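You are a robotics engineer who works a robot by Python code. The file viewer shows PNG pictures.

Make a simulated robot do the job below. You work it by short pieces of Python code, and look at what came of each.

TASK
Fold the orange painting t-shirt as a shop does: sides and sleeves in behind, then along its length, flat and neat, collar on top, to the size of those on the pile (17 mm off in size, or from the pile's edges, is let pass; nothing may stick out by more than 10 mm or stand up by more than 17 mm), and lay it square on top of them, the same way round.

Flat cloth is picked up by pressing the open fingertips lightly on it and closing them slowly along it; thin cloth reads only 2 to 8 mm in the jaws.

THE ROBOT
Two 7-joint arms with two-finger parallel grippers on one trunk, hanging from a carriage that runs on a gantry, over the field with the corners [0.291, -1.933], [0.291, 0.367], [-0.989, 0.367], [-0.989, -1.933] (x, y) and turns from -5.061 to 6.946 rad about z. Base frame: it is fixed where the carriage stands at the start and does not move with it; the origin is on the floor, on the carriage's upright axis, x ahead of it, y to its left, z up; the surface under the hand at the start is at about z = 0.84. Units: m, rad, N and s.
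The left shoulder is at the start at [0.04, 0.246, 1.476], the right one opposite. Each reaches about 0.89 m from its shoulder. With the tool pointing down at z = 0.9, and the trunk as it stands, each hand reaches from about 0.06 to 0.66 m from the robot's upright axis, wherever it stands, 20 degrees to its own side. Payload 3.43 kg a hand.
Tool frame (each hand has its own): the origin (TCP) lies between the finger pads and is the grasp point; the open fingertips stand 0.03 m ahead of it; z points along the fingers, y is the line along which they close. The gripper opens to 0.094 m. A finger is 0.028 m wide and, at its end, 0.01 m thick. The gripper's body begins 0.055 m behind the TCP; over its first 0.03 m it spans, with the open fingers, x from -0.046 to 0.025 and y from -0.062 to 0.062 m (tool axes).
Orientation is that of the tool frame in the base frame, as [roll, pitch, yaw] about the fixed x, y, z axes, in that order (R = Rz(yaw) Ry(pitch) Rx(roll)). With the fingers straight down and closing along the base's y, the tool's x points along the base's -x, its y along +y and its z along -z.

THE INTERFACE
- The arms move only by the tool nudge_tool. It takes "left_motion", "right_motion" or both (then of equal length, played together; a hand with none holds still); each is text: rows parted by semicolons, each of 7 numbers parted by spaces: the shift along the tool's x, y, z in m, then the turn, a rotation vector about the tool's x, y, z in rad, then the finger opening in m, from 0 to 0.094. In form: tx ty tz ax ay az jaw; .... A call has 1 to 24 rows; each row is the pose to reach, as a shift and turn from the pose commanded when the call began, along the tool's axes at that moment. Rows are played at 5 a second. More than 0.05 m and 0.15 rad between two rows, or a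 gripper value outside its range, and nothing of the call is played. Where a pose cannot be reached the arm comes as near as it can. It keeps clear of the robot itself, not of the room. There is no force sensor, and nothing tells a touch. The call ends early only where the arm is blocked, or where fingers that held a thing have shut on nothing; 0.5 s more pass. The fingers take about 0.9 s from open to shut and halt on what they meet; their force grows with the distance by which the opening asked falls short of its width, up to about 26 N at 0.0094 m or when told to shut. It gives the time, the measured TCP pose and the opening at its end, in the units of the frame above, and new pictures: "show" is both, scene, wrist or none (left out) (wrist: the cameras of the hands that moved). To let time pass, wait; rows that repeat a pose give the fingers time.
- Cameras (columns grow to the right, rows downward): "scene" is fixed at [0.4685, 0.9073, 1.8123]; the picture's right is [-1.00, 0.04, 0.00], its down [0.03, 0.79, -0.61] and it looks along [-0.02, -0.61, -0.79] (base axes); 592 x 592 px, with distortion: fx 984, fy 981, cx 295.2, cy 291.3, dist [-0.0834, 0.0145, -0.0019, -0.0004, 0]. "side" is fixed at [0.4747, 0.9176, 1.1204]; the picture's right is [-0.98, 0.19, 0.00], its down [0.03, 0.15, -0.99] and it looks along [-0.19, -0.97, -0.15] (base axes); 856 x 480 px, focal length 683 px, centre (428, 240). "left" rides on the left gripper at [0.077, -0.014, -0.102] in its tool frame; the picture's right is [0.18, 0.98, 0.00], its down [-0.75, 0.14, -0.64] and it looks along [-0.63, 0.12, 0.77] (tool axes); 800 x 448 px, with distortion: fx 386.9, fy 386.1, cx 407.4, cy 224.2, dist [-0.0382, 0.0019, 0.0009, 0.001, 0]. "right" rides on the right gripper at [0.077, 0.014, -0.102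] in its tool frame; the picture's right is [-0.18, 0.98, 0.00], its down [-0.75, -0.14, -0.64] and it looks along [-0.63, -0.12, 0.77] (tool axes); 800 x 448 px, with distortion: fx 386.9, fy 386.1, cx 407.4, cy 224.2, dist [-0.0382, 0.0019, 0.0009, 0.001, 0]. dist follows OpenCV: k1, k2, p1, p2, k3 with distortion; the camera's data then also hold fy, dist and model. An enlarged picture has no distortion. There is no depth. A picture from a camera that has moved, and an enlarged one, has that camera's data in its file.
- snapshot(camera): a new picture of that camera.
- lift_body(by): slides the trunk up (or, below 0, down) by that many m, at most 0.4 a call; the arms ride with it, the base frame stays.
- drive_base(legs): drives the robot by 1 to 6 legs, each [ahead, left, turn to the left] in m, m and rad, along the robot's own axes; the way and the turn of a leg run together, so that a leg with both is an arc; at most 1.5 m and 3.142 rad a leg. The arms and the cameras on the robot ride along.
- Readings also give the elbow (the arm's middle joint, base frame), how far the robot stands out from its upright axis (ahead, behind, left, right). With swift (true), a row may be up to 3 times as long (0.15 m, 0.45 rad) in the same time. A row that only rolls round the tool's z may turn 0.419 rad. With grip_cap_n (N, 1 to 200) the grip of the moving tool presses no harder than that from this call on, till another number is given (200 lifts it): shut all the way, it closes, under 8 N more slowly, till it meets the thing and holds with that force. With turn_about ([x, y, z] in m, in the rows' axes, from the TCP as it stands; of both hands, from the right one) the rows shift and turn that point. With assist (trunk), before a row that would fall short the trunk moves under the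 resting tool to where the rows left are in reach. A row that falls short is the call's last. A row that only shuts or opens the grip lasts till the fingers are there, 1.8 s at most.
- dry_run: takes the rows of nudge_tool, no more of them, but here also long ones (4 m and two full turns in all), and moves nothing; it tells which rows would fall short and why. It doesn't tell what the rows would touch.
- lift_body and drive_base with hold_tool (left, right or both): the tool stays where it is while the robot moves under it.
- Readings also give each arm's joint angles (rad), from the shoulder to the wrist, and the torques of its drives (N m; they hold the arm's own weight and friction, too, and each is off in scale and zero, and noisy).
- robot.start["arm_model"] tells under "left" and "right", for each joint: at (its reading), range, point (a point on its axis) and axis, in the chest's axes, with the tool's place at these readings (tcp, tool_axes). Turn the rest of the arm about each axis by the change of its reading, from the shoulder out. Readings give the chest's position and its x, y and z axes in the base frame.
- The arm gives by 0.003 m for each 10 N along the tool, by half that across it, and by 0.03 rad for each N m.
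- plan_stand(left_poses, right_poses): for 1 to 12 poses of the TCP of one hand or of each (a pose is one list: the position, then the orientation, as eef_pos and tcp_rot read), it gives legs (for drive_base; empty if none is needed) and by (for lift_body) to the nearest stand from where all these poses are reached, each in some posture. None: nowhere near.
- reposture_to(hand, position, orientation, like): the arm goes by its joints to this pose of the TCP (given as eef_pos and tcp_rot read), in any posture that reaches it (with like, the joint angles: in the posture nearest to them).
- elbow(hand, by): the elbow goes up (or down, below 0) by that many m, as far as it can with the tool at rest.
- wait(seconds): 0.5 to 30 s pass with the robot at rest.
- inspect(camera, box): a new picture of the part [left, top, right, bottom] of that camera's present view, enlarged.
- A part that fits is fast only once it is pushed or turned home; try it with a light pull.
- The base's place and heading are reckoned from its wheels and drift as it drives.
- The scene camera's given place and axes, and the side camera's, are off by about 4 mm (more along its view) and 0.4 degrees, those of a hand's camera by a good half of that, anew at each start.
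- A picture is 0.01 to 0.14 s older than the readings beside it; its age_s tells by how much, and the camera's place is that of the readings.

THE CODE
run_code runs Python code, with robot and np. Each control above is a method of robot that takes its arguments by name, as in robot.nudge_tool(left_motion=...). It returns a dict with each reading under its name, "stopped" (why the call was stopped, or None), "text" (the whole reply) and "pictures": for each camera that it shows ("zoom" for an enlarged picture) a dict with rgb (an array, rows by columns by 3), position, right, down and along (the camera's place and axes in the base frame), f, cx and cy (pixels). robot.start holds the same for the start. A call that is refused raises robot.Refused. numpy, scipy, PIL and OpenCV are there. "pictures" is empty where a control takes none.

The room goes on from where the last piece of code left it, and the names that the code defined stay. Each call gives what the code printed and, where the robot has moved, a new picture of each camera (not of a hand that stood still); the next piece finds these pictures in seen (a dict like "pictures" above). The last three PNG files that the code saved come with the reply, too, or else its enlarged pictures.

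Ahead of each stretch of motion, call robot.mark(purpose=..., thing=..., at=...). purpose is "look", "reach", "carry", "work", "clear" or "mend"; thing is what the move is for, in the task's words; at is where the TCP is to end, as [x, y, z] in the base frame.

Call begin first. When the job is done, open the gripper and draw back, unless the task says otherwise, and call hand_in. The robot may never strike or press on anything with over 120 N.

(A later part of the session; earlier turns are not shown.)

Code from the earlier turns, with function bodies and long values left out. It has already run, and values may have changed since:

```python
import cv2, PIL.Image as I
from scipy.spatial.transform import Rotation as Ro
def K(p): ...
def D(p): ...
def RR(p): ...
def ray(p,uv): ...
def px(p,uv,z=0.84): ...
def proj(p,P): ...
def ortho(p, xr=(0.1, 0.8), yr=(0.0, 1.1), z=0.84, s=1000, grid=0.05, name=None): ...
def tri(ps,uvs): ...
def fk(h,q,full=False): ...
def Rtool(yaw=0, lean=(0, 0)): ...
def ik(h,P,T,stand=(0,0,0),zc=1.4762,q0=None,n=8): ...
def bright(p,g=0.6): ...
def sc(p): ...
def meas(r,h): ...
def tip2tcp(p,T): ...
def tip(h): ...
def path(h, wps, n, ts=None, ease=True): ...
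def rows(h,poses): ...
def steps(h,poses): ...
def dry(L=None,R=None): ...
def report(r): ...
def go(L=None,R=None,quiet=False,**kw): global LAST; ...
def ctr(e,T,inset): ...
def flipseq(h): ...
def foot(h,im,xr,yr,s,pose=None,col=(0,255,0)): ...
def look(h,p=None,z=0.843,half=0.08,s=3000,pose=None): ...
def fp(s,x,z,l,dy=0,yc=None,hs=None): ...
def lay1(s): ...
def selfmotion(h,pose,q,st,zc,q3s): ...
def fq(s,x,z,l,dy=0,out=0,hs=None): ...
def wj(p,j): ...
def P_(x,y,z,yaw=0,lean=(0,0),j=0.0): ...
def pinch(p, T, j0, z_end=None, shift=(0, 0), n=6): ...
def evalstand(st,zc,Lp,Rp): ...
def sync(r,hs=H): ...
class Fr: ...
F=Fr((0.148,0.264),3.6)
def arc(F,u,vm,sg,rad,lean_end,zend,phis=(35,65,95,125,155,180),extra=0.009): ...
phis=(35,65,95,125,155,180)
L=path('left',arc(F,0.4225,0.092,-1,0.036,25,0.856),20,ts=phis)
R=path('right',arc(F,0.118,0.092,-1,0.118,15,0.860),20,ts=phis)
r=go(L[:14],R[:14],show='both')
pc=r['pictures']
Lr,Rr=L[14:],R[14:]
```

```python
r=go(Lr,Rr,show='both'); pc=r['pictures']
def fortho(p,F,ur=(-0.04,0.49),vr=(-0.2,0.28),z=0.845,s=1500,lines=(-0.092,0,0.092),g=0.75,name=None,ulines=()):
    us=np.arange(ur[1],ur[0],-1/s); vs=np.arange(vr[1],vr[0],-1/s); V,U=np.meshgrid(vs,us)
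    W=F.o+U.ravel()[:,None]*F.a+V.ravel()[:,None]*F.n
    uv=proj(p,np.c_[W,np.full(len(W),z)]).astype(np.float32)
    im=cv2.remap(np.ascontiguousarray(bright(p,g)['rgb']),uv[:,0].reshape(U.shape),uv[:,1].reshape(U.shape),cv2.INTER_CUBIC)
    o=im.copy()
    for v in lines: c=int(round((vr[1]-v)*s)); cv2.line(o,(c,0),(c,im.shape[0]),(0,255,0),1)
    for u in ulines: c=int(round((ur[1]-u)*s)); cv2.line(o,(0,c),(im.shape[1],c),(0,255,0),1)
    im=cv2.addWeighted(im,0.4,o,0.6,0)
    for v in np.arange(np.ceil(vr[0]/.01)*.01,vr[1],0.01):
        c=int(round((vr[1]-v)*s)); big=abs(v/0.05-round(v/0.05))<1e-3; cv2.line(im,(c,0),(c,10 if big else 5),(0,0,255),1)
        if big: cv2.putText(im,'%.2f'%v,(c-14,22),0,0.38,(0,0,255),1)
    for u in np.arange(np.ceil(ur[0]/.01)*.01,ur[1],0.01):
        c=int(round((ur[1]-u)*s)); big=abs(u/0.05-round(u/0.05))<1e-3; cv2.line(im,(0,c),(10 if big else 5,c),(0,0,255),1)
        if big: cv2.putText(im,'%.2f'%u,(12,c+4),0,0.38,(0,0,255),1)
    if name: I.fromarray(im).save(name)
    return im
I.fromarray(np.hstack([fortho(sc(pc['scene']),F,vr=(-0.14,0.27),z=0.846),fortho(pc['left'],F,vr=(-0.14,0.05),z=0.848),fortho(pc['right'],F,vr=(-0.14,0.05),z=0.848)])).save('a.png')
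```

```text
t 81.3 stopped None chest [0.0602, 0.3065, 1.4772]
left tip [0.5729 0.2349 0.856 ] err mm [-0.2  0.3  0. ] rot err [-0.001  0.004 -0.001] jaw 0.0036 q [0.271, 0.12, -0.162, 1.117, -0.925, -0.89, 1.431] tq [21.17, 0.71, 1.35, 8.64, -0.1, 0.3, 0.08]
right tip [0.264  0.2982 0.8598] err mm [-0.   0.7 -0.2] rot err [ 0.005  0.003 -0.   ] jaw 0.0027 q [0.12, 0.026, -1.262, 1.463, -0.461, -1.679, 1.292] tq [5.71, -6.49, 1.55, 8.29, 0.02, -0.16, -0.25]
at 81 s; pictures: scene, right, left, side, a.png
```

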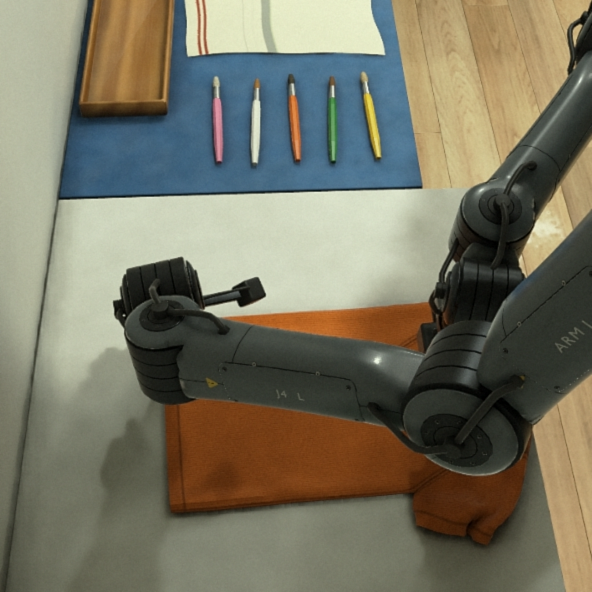

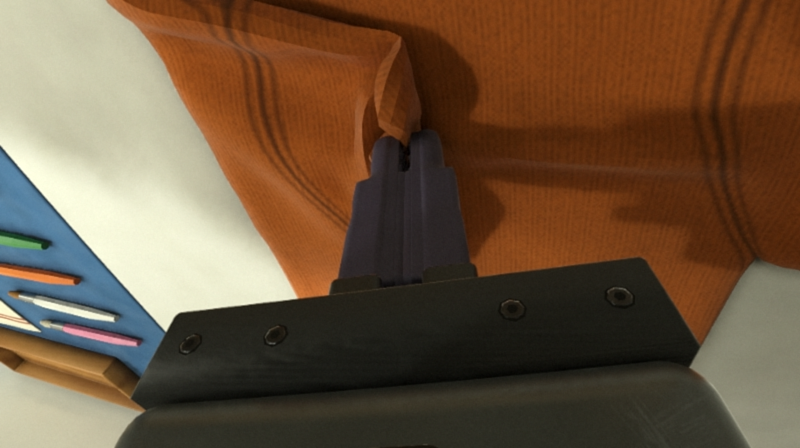

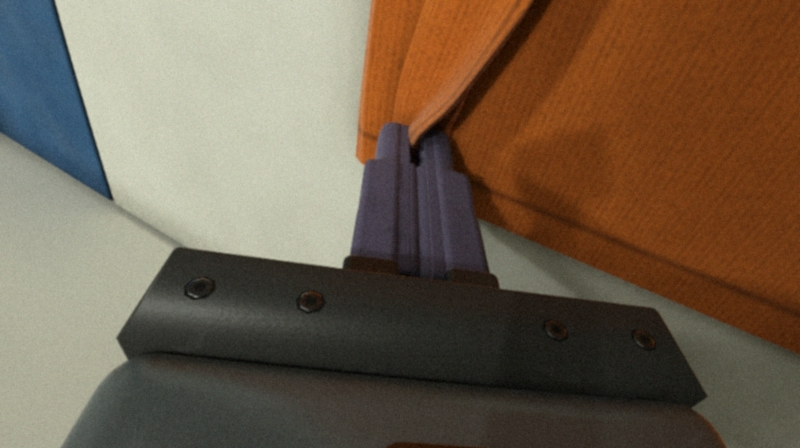

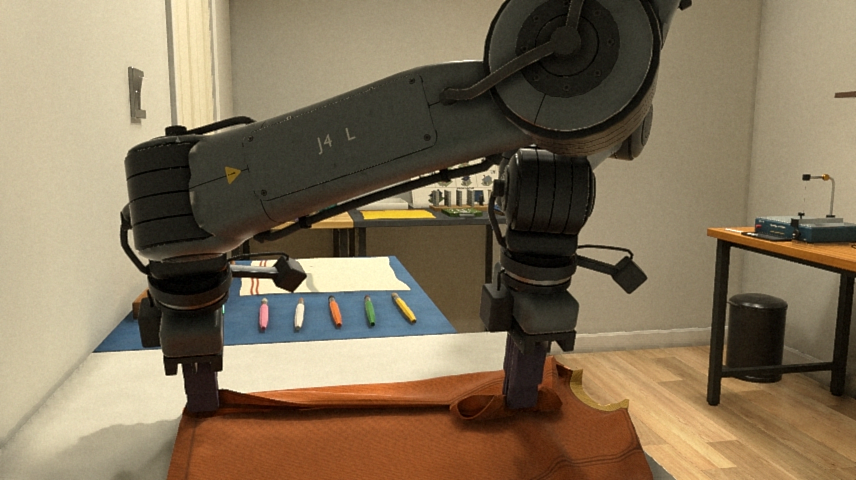

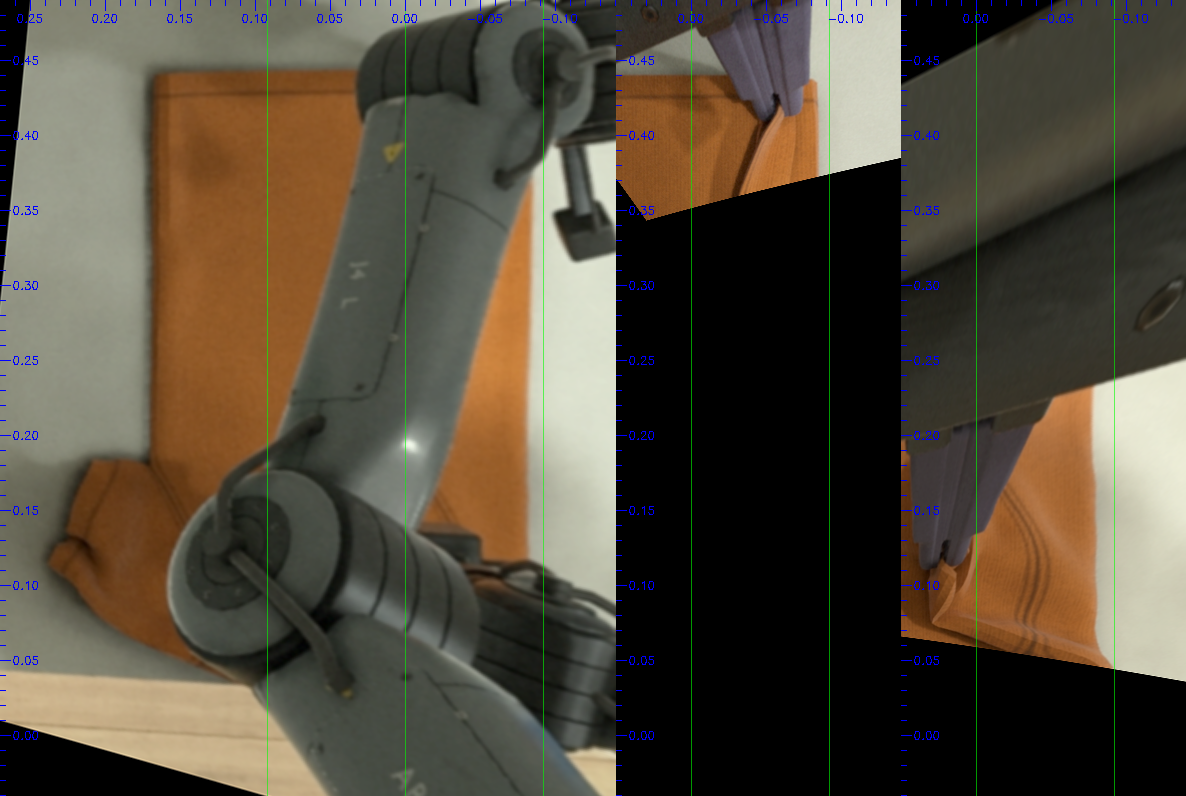

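```python
L=path('left',[F.P(0.4225,-0.061,0.860,0,(0,-27)),F.P(0.4225,-0.066,0.855,0,(0,-30))],5); R=path('right',[F.P(0.118,0.017,0.866,0,(0,-15)),F.P(0.118,0.008,0.857,0,(0,-17))],5)
r=go(L,R,show='both'); pc=r['pictures']
I.fromarray(np.hstack([fortho(sc(pc['scene']),F,vr=(-0.14,0.27),z=0.848),fortho(pc['left'],F,vr=(-0.14,0.05),z=0.848),fortho(pc['right'],F,vr=(-0.14,0.05),z=0.848)])).save('a.png')
```

```text
t 82.8 stopped None chest [0.0603, 0.3065, 1.4772]
left tip [0.5741 0.2248 0.8549] err mm [ 0.3  0.2 -0.1] rot err [-0.002 -0.    -0.001] jaw 0.0036 q [0.264, 0.117, -0.14, 1.091, -0.918, -0.792, 1.386] tq [20.03, -0.16, 1.32, 9.15, -0.28, 0.39, 0.11]
right tip [0.2654 0.28   0.8573] err mm [0.2 0.6 0.3] rot err [0.003 0.002 0.002] jaw 0.0027 q [0.131, 0.052, -1.265, 1.471, -0.459, -1.695, 1.29] tq [5.71, -6.44, 1.75, 7.92, -0.04, -0.31, -0.26]
at 83 s; pictures: scene, right, left, side, a.png
```

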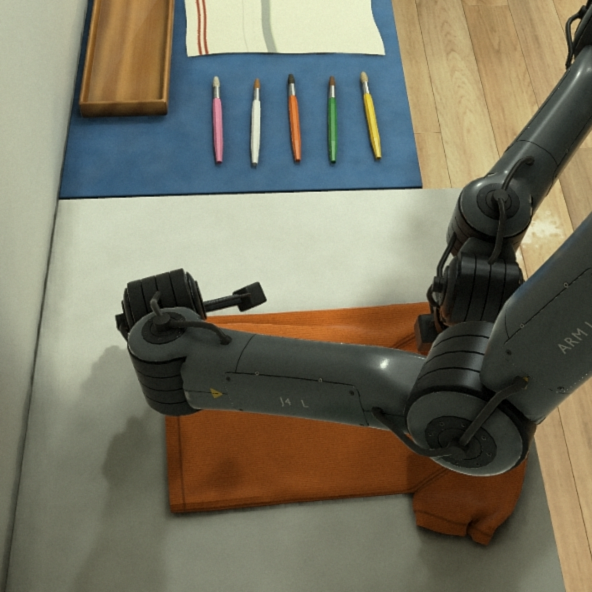

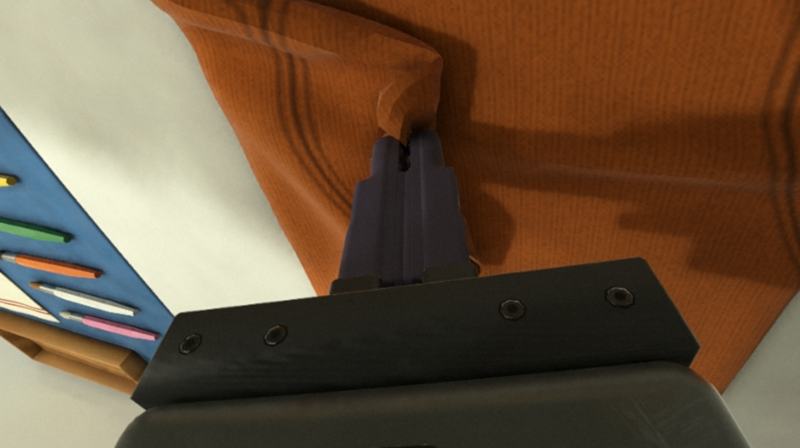

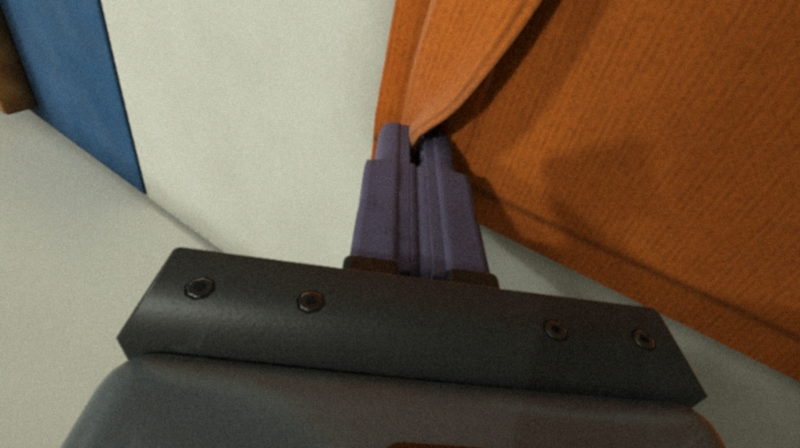

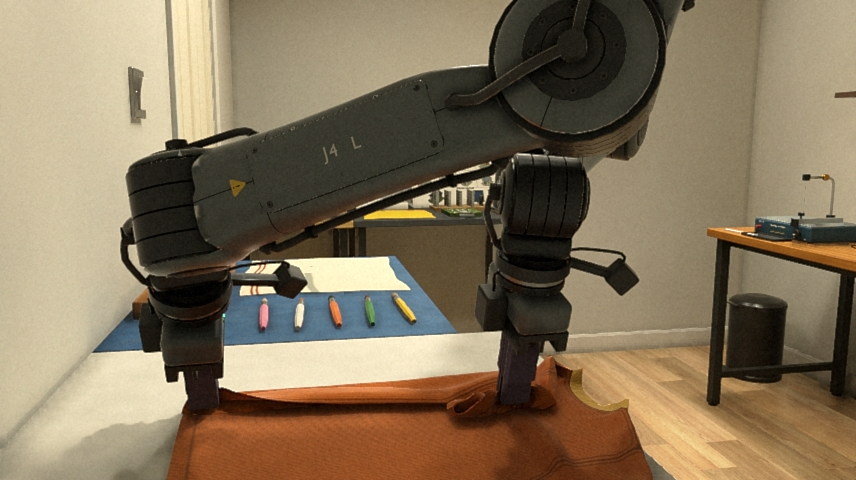

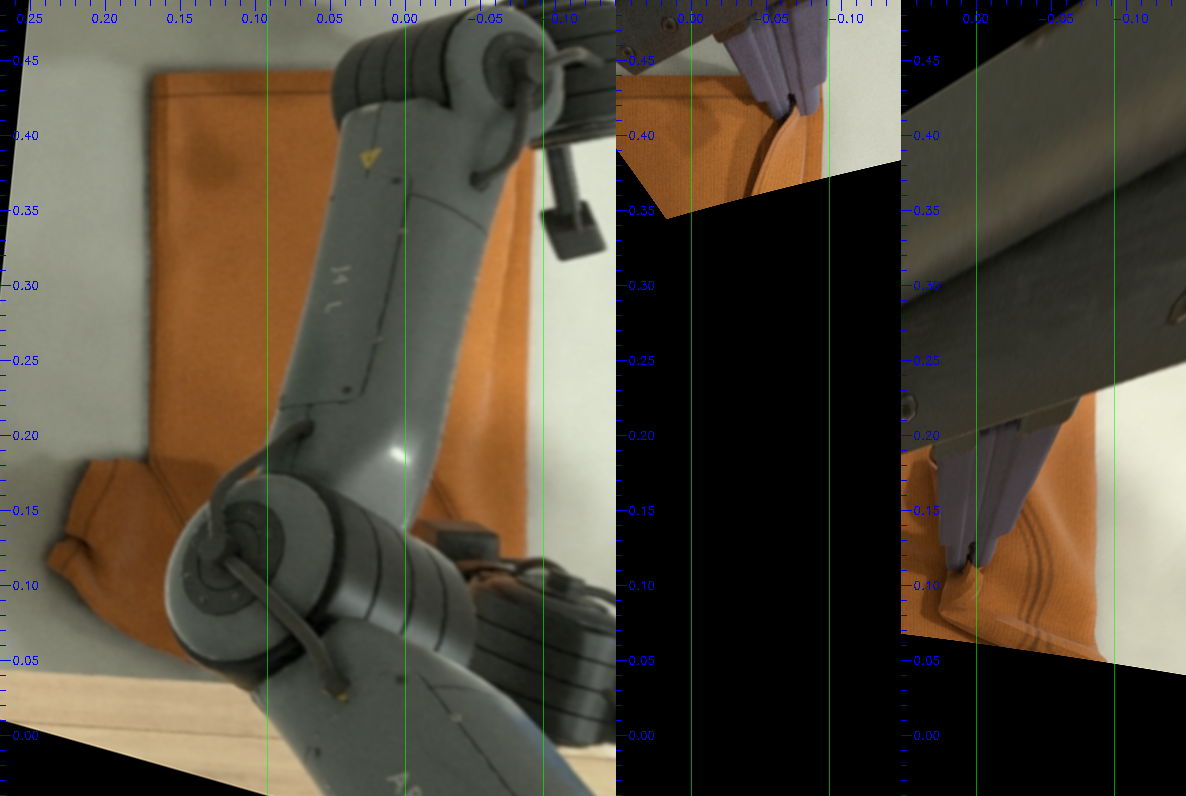

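```python
def arcp(F,u,vm,sg,rad,ph,lean,zend=0.856,extra=0.009):
    t=np.radians(ph); z=0.843+(rad+extra)*np.sin(t)+(zend-0.843)*max(0,(ph-90)/90)**2
    return F.P(u,sg*(vm+rad*np.cos(t)),z,0,(0,sg*lean))
Lw=[F.P(0.4225,-0.070,0.866,0,(0,-27)),F.P(0.4225,-0.080,0.876,0,(0,-24)),F.P(0.4225,-0.084,0.879,0,(0,-24)),F.P(0.4225,-0.077,0.873,0,(0,-26)),F.P(0.4225,-0.070,0.864,0,(0,-28)),F.P(0.4225,-0.066,0.855,0,(0,-30))]
Rw=[arcp(F,0.119,0.098,-1,0.110,155,15),arcp(F,0.120,0.099,-1,0.111,130,12),arcp(F,0.121,0.100,-1,0.111,112,10),arcp(F,0.122,0.101,-1,0.109,132,12),arcp(F,0.123,0.101,-1,0.109,156,15),arcp(F,0.124,0.101,-1,0.111,180,17,0.858)]
L=path('left',Lw,18,ts=[1,2,3,4,5,6]); R=path('right',Rw,18,ts=[1,2,3,4,5,6])
dry(L,R)
robot.mark(purpose='mend',thing='right side and sleeve of the orange t-shirt',at=list(tip2tcp(R[-1][0],R[-1][1])))
r=go(L,R,show='both'); pc=r['pictures']
I.fromarray(np.hstack([fortho(sc(pc['scene']),F,vr=(-0.14,0.27),z=0.848),fortho(pc['left'],F,vr=(-0.14,0.05),z=0.848),fortho(pc['right'],F,vr=(-0.14,0.05),z=0.848)])).save('a.png')
```

```text
left max step [0.007 0.02 ]
right max step [0.021 0.02 ]
every row is in reach
t 87.1 stopped None chest [0.0602, 0.3064, 1.477]
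left tip [0.5735 0.2246 0.8552] err mm [-0.3 -0.   0.2] rot err [-0.002 -0.    -0.003] jaw 0.0036 q [0.262, 0.115, -0.136, 1.093, -0.922, -0.798, 1.384] tq [21.01, -0.29, 1.03, 8.43, -0.15, 0.35, 0.07]
right tip [0.2708 0.2821 0.8576] err mm [-0.2  0.2 -0.4] rot err [ 0.005  0.003 -0.001] jaw 0.0027 q [0.136, 0.038, -1.257, 1.457, -0.456, -1.691, 1.279] tq [6.33, -6.3, 1.72, 8.19, 0.01, -0.28, -0.25]
at 87 s; pictures: scene, right, side, a.png
```

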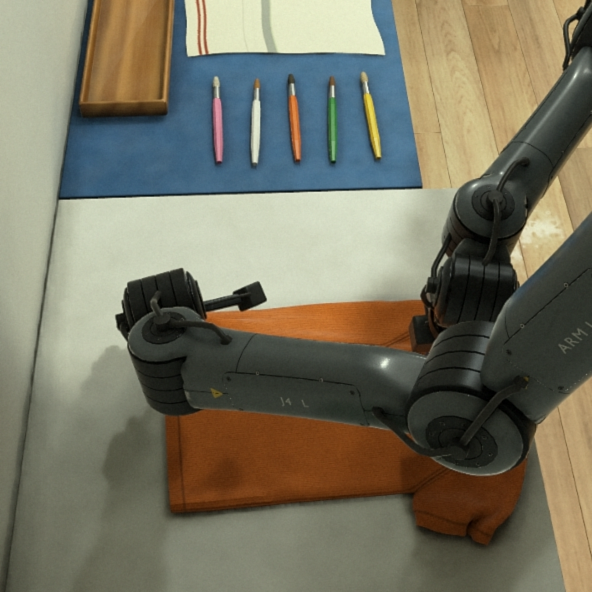

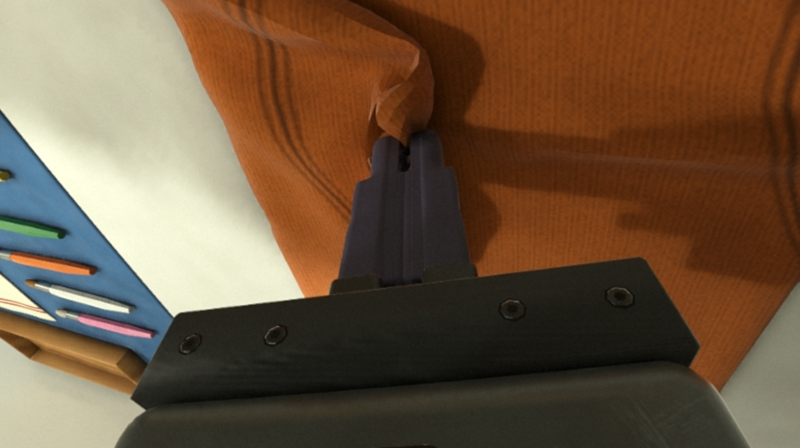

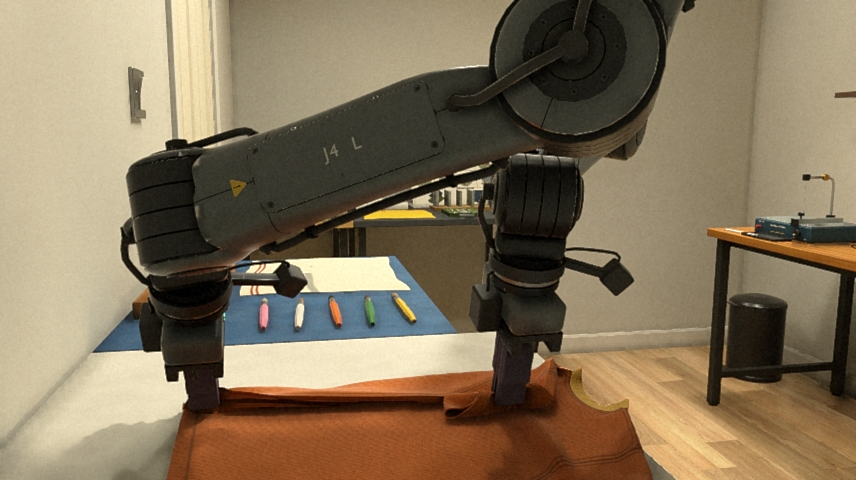

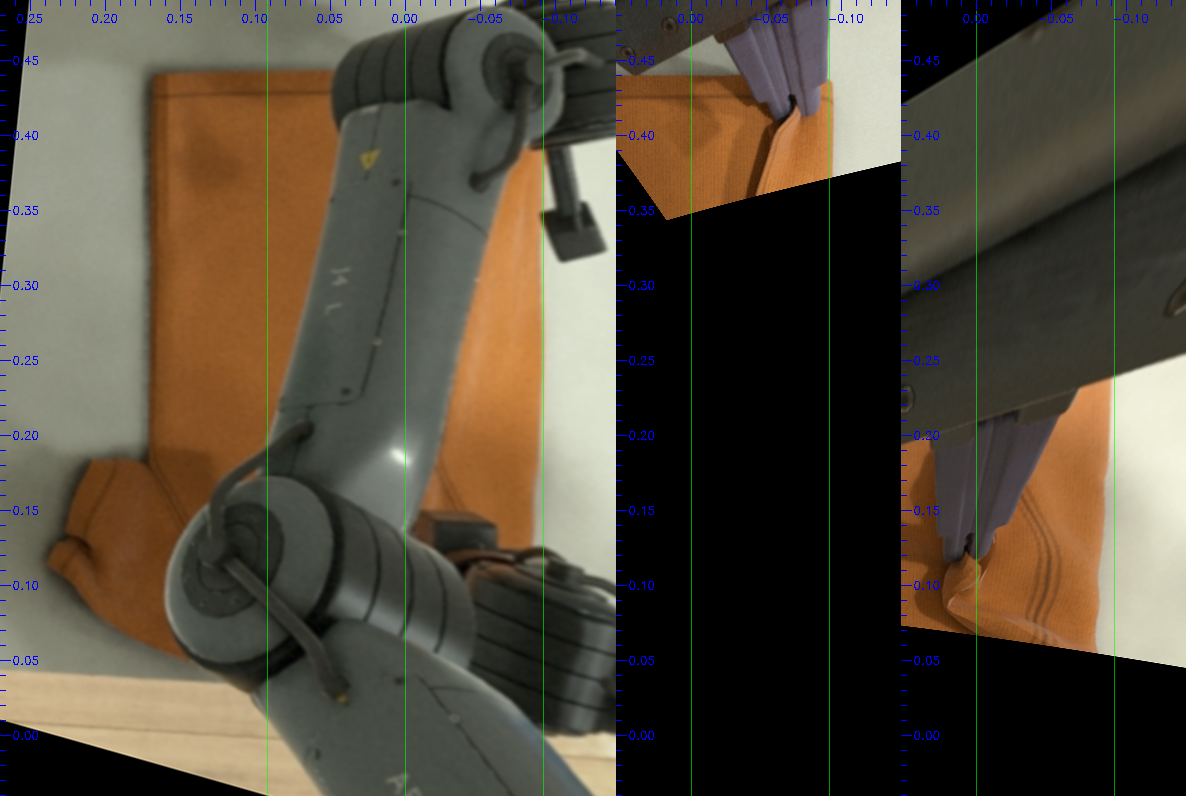

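```python
Lw=[F.P(0.4225,-0.059,0.855,0,(0,-24),0),F.P(0.4225,-0.058,0.855,0,(0,-18),0.014),F.P(0.4225,-0.054,0.854,0,(0,-12),0.024),F.P(0.4225,-0.048,0.853,0,(0,-6),0.036),F.P(0.4225,-0.040,0.852,0,(0,-2),0.046),F.P(0.4225,-0.032,0.852,0,(0,0),0.052),F.P(0.4225,-0.026,0.854,0,(0,0),0.054),F.P(0.4225,-0.02,0.868,0,(0,0),0.054),F.P(0.4225,-0.01,0.895,0,(0,0),0.054),F.P(0.42,0.005,0.925,0,(0,0),0.054)]
Rw=[F.P(0.124,0.012,0.857,0,(0,-14),0),F.P(0.123,0.014,0.856,0,(0,-10),0.014),F.P(0.122,0.019,0.855,0,(0,-6),0.026),F.P(0.121,0.028,0.854,0,(0,-3),0.04),F.P(0.120,0.038,0.853,0,(0,0),0.05),F.P(0.119,0.05,0.853,0,(0,0),0.054),F.P(0.118,0.062,0.854,0,(0,0),0.054),F.P(0.118,0.07,0.868,0,(0,0),0.054),F.P(0.118,0.07,0.895,0,(0,0),0.054),F.P(0.118,0.06,0.925,0,(0,0),0.054)]
dry(Lw,Rw)
robot.mark(purpose='clear',thing='right side and sleeve of the orange t-shirt',at=list(tip2tcp(Rw[-1][0],Rw[-1][1])))
r=go(Lw,Rw,show='both'); pc=r['pictures']
I.fromarray(np.hstack([fortho(sc(pc['scene']),F,vr=(-0.14,0.27),z=0.848),fortho(pc['left'],F,vr=(-0.14,0.05),z=0.848),fortho(pc['right'],F,vr=(-0.14,0.1),z=0.848)])).save('a.png')
```

```text
left max step [0.034 0.105]
right max step [0.032 0.07 ]
every row is in reach
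t 89.7 stopped None chest [0.0602, 0.3065, 1.4764]
left tip [0.5666 0.2958 0.9244] err mm [-0.4  0.4 -0.6] rot err [-0.001 -0.002 -0.001] jaw 0.0549 q [0.272, -0.065, 0.061, 1.337, -1.175, -1.655, 1.55] tq [20.54, -1.79, -0.59, 8.68, 0.05, -0.04, -0.03]
right tip [0.2613 0.332  0.9248] err mm [-0.8  0.7 -0.2] rot err [-0.001 -0.002 -0.   ] jaw 0.0536 q [-0.08, 0.023, -1.026, 1.737, -0.515, -1.691, 1.119] tq [3.82, -7.36, 0.04, 8.53, -0.04, 0.18, -0.21]
at 90 s; pictures: scene, right, left, side, a.png
```

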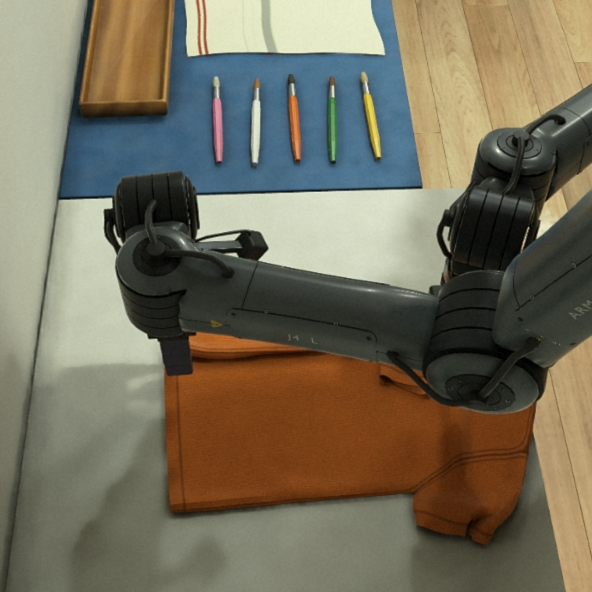

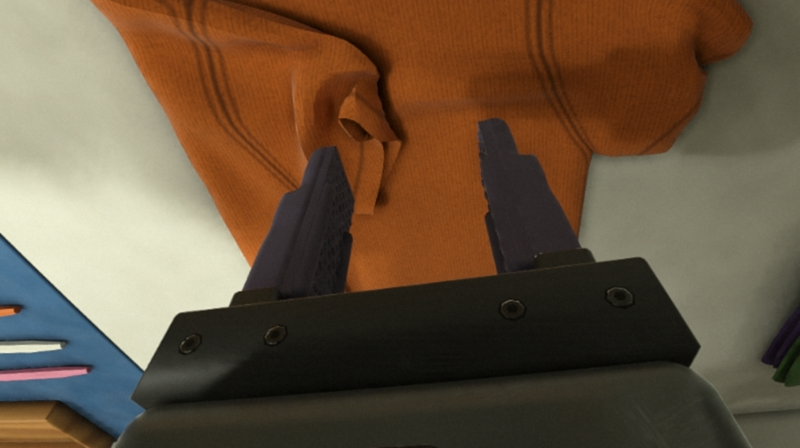

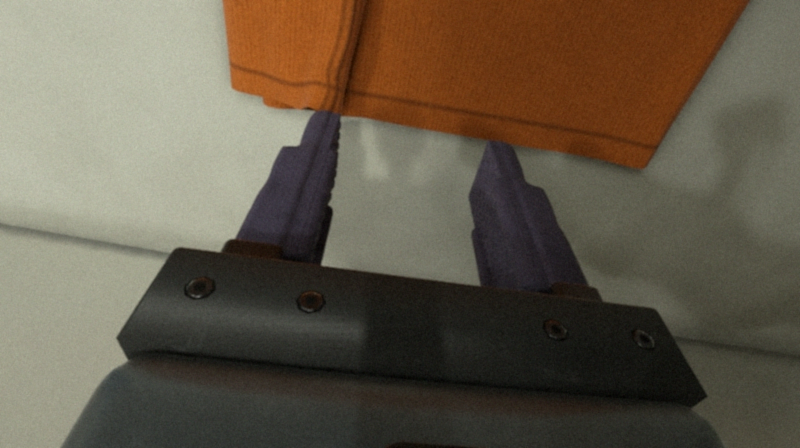

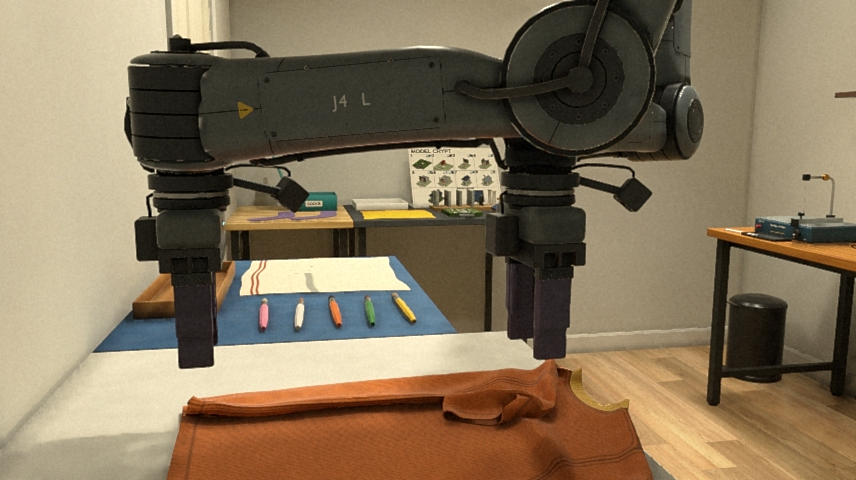

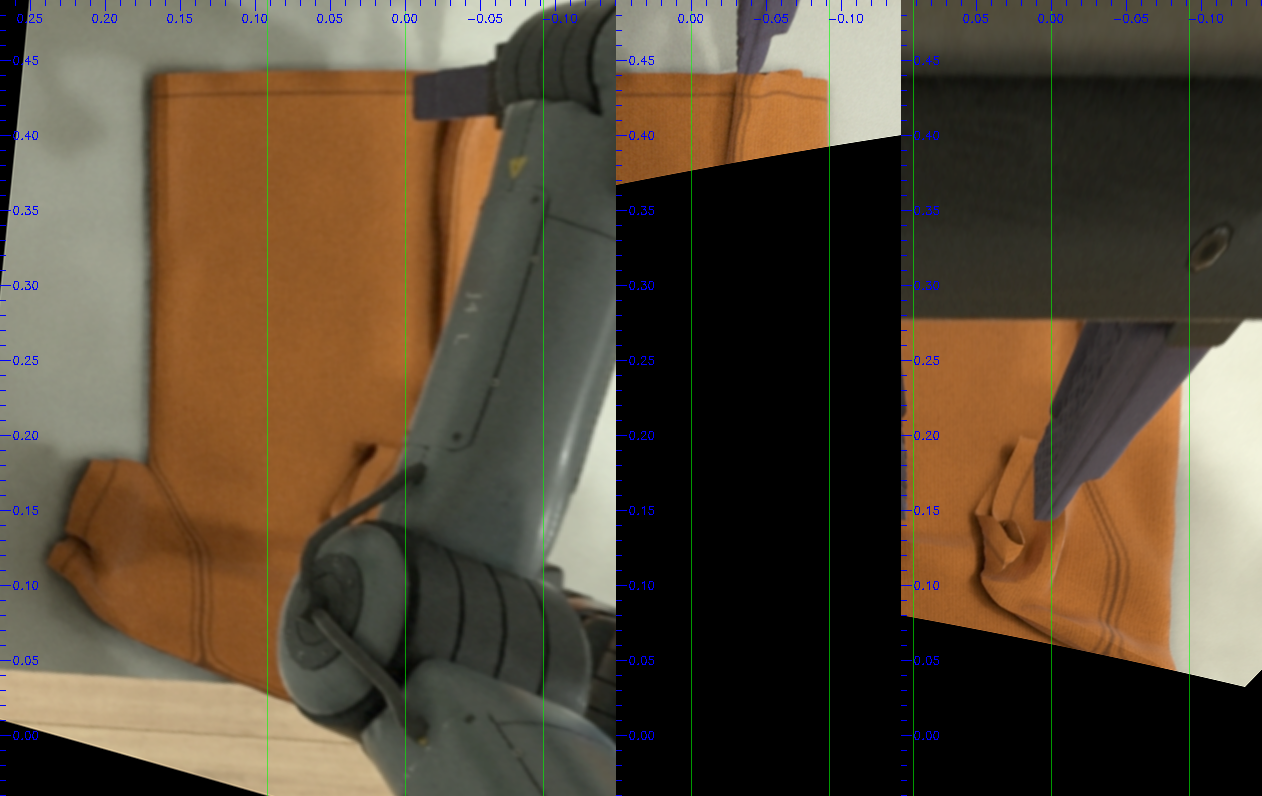

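```python
S7=dict(seen)
z1=robot.inspect(camera='side',box=[420,340,650,450])['pictures']['zoom']
z2=robot.inspect(camera='right',box=[200,0,500,240])['pictures']['zoom']
z3=robot.inspect(camera='right',box=[560,0,800,180])['pictures']['zoom']
I.fromarray(bright(z1,0.7)['rgb']).save('a.png');I.fromarray(bright(z2,0.7)['rgb']).save('b.png');I.fromarray(bright(z3,0.6)['rgb']).save('c.png')
```

```text
at 90 s; pictures: a.png, b.png, c.png
```

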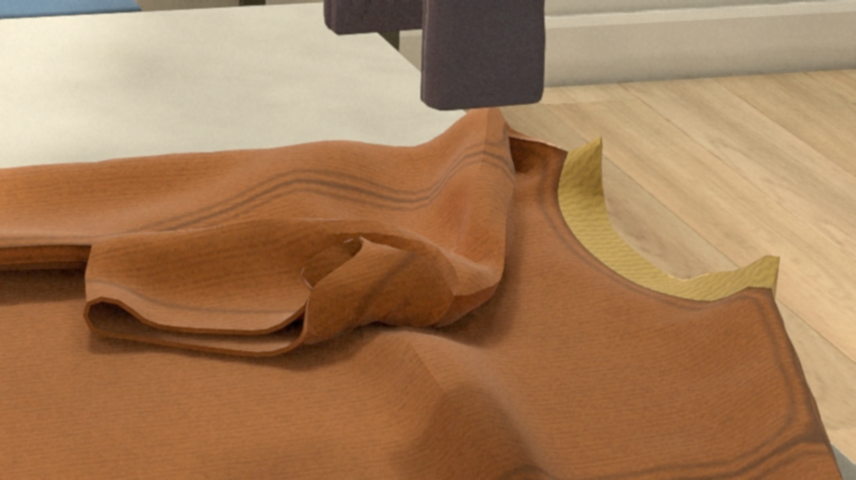

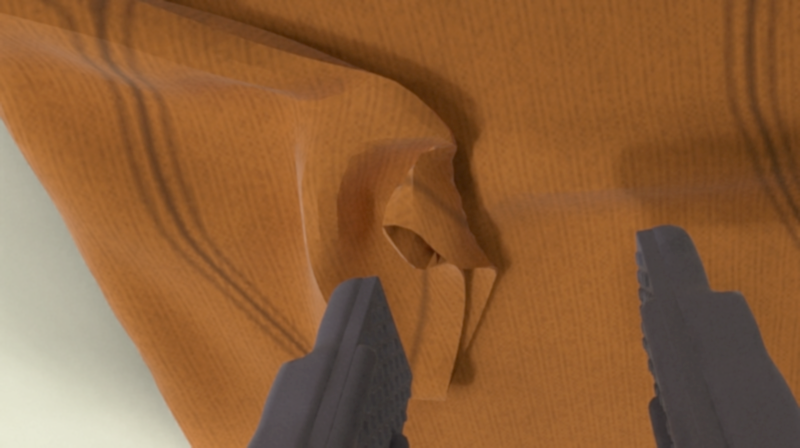

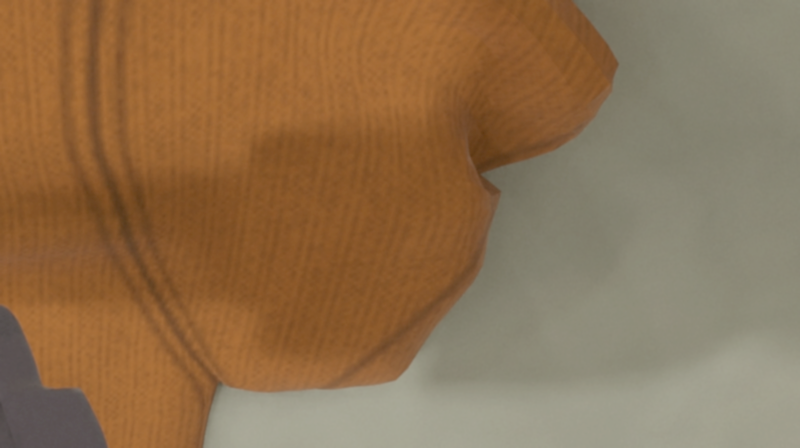

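```python
for nm,a,b in [('curl tip',(352,240),(385,228)),('curl low',(303,277),(425,268)),('underarm corner',(88,300),(445,400)),('cuff lower ply',(303,345),(496,270)),('knee',(455,295),(453,150)),('cuff upper ply',(297,318),(463,272))]:
    P,e=tri([z1,z2],[a,b]); print(nm,P.round(4),F.uv(P).round(3),np.round(e,4))
print('armpit',tri([z1,S7['right']],[(105,475),(592,153)]))
```

```text
curl tip [0.2675 0.2951 0.8641] [0.121 0.024] [0.0001 0.0001]
curl low [0.284  0.3033 0.8586] [0.138 0.031] [0.0006 0.0006]
underarm corner [0.3406 0.2989 0.8545] [0.194 0.023] [0. 0.]
cuff lower ply [0.2911 0.3249 0.85  ] [0.147 0.052] [0.0013 0.0013]
knee [0.2484 0.3187 0.8575] [0.104 0.048] [0.0016 0.0016]
cuff upper ply [0.2894 0.3144 0.8526] [0.144 0.041] [0.0011 0.0011]
armpit (array([0.33913834, 0.43028393, 0.85685306]), [np.float64(0.02787497167519774), np.float64(0.02787497167519783)])
at 90 s; pictures: none, as the robot has not moved
```

```python
def iron(F,u,v0,sg,z,jmax=0.066,tilt=5,n=7,yaw=0):
    # the finger on the -sg side stays at v0, the other one glides towards sg
    out=[]
    for j in np.linspace(0.014,jmax,n):
        out.append(F.P(u,v0+sg*j/2*np.cos(np.radians(tilt)),z+j/2*np.sin(np.radians(tilt)),yaw,(0,sg*tilt),j))
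    return out
R=path('right',[F.P(0.122,0.006,0.875,0,(0,5),0.004),F.P(0.122,0.002,0.850,0,(0,5),0.0),F.P(0.122,0.009,0.8435,0,(0,5),0.0)],9,ts=[5,7.5,9])
R=[wj(p,j) for p,j in zip(R,[0.04,0.025,0.012,0,0,0,0,0,0])]
R+=iron(F,0.122,0.009,1,0.8432)
dry(None,R)
robot.mark(purpose='mend',thing='right sleeve of the orange t-shirt',at=list(tip2tcp(R[-1][0],R[-1][1])))
r=go(None,R)
z1=robot.inspect(camera='side',box=[420,340,650,450])['pictures']['zoom']
```

```text
right max step [0.018 0.022]
every row is in reach
t 93.4 stopped None chest [0.0603, 0.3063, 1.4768]
left tip [0.5666 0.295  0.9244] err mm [-0.3 -0.4 -0.6] rot err [ 0.002  0.    -0.002] jaw 0.0549 q [0.276, -0.063, 0.058, 1.332, -1.173, -1.655, 1.55] tq [21.14, -2.56, -0.44, 8.85, -0.02, -0.03, 0.03]
right tip [0.2677 0.3131 0.8477] err mm [ 0.4 -0.1  1.6] rot err [-0.008 -0.005 -0.   ] jaw 0.0657 q [-0.031, 0.091, -1.012, 1.557, -0.504, -1.395, 1.096] tq [3.94, -4.6, 0.28, 7.06, -0.15, 0.52, -0.23]
at 93 s; pictures: scene, right, side, 103_zoom.png
```

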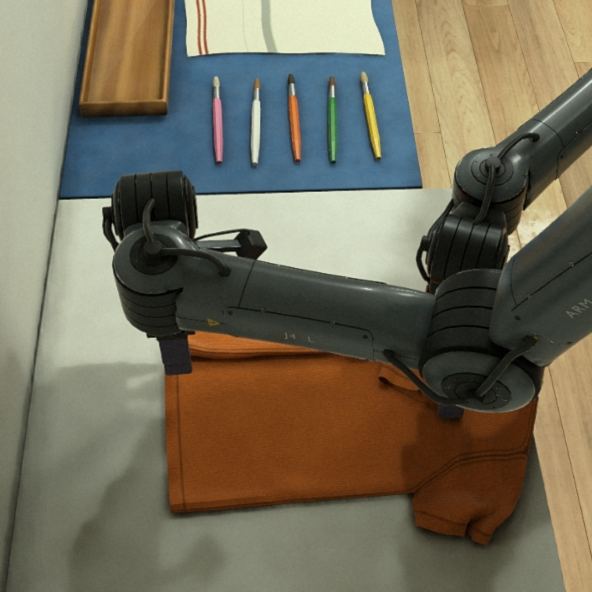

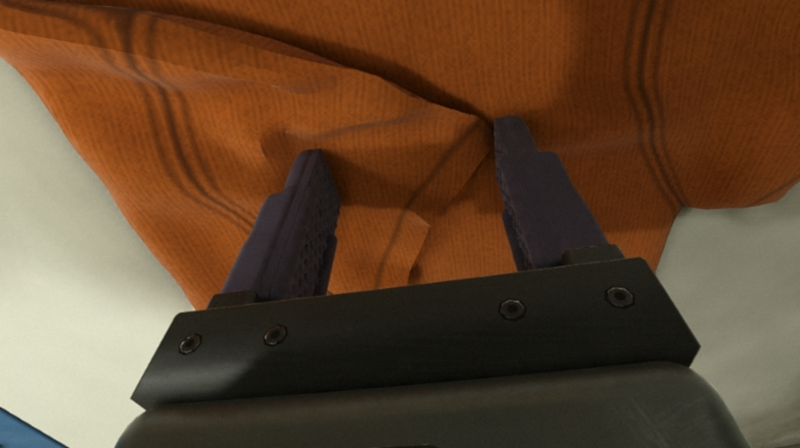

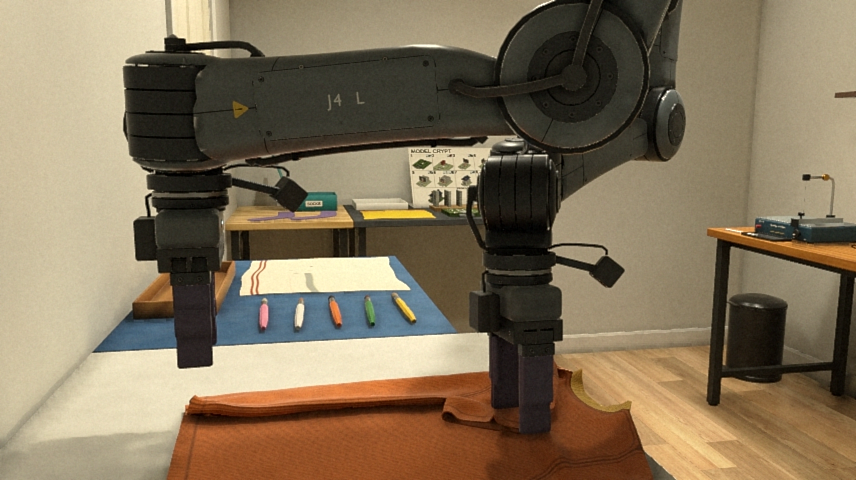

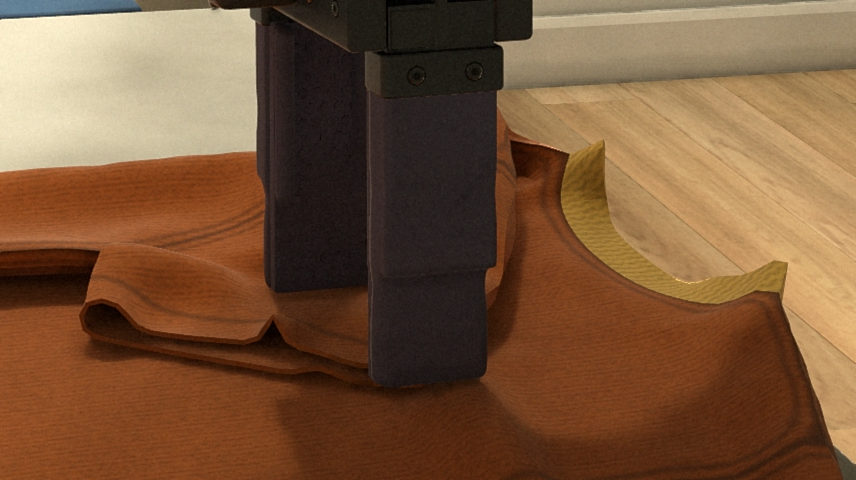

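```python
dth=0.76; c0=np.array([0.0603,0.3063]); Rz=Ro.from_euler('z',-dth).as_matrix()
def pre(p): return (np.r_[c0+Rz[:2,:2]@(p[0][:2]-c0),p[0][2]],Rz@p[1],p[2])
Lt=pre(F.P(0.10,0.225,0.945,0,(0,0),0.04)); Rt=pre(F.P(0.40,0.14,0.93,0,(0,0),0.032))
print(Lt[0],Rt[0])
R=path('right',[F.P(0.122,0.043,0.872,0,(0,3),0.066),P_(0.30,0.20,0.92,-10,(0,0),0.05),P_(0.40,0.10,0.93,-28,(0,0),0.04),Rt],16,ts=[2,6,10,14])
L=path('left',[P_(0.555,0.325,0.93,2,(0,0),0.054),P_(0.46,0.37,0.94,-15,(0,0),0.048),Lt],16,ts=[4,9,14])
print(min(np.linalg.norm(a[0]-b[0]) for a,b in zip(L,R)))
dry(L,R)
```

```text
[0.31585415 0.32351538 0.945     ] [0.49127901 0.06573423 0.93      ]
0.264019919821869
left max step [0.03  0.091]
right max step [0.046 0.092]
every row is in reach
at 93 s; pictures: scene, side
```

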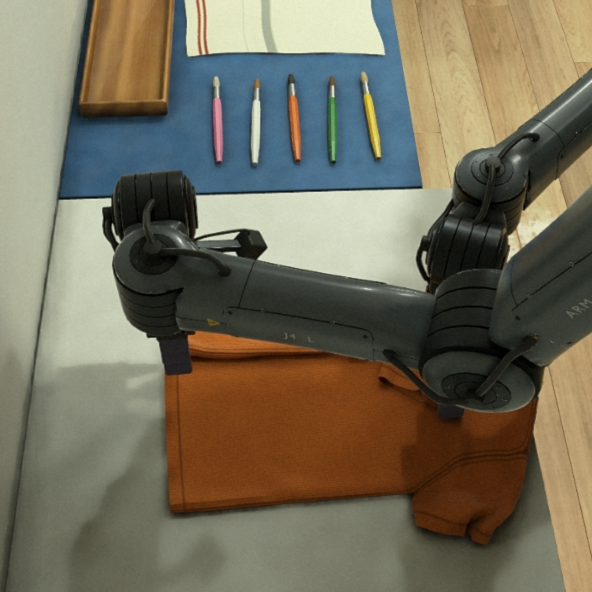

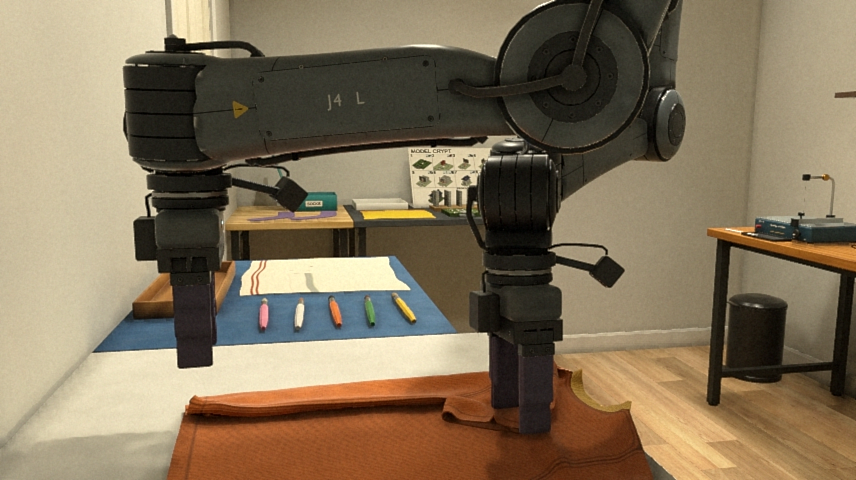

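```python
robot.mark(purpose='reach',thing='left sleeve and hem corner of the orange t-shirt',at=[0.25,0.49,0.87])
r=go(L,R)
r=robot.drive_base(legs=[[0,0,dth]]); sync(r); report(r); print(r['robot x, y, heading'],r['chest axes'])
S8={k:robot.snapshot(camera=k)['pictures'][k] for k in ['scene','left','right','side']}
I.fromarray(np.hstack([fortho(sc(S8['scene']),F,vr=(-0.14,0.27),z=0.846),fortho(S8['left'],F,vr=(-0.05,0.29),z=0.846)])).save('a.png')
```

```text
t 98.1 stopped None chest [0.0602, 0.3064, 1.4768]
left tip [0.3152 0.3239 0.9449] err mm [-0.7  0.4 -0.1] rot err [ 0.001 -0.001 -0.001] jaw 0.0401 q [-0.445, 0.082, -0.337, 2.117, -0.637, -1.695, 0.628] tq [1.51, -3.21, -0.54, 9.05, 0.02, -0.06, 0.01]
right tip [0.4912 0.0666 0.93  ] err mm [-0.2  1.  -0. ] rot err [-0.003 -0.003 -0.001] jaw 0.0312 q [0.248, -0.094, -0.293, 1.37, -0.304, -1.635, 0.953] tq [14.95, -2.73, 0.24, 8.89, -0.07, 0.14, -0.23]
t 100.4 stopped None chest [0.0601, 0.3066, 1.4768]
left tip [0.2318 0.4961 0.9448] err mm [0. 0. 0.] rot err [0. 0. 0.] jaw 0.0401 q [-0.445, 0.082, -0.335, 2.117, -0.637, -1.693, 0.627] tq [2.49, -2.25, -1.22, 9.25, 0.03, -0.12, 0.11]
right tip [0.5369 0.4323 0.9299] err mm [0. 0. 0.] rot err [0. 0. 0.] jaw 0.0312 q [0.248, -0.093, -0.293, 1.37, -0.304, -1.635, 0.953] tq [14.82, -3.14, 0.63, 8.89, -0.06, 0.17, -0.23]
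[0.0577, 0.3071, 0.409] [[0.9169, 0.3992, 0.0], [-0.3992, 0.9169, 0.0002], [0.0001, -0.0001, 1.0]]
at 100 s; pictures: scene, right, left, side, a.png
```

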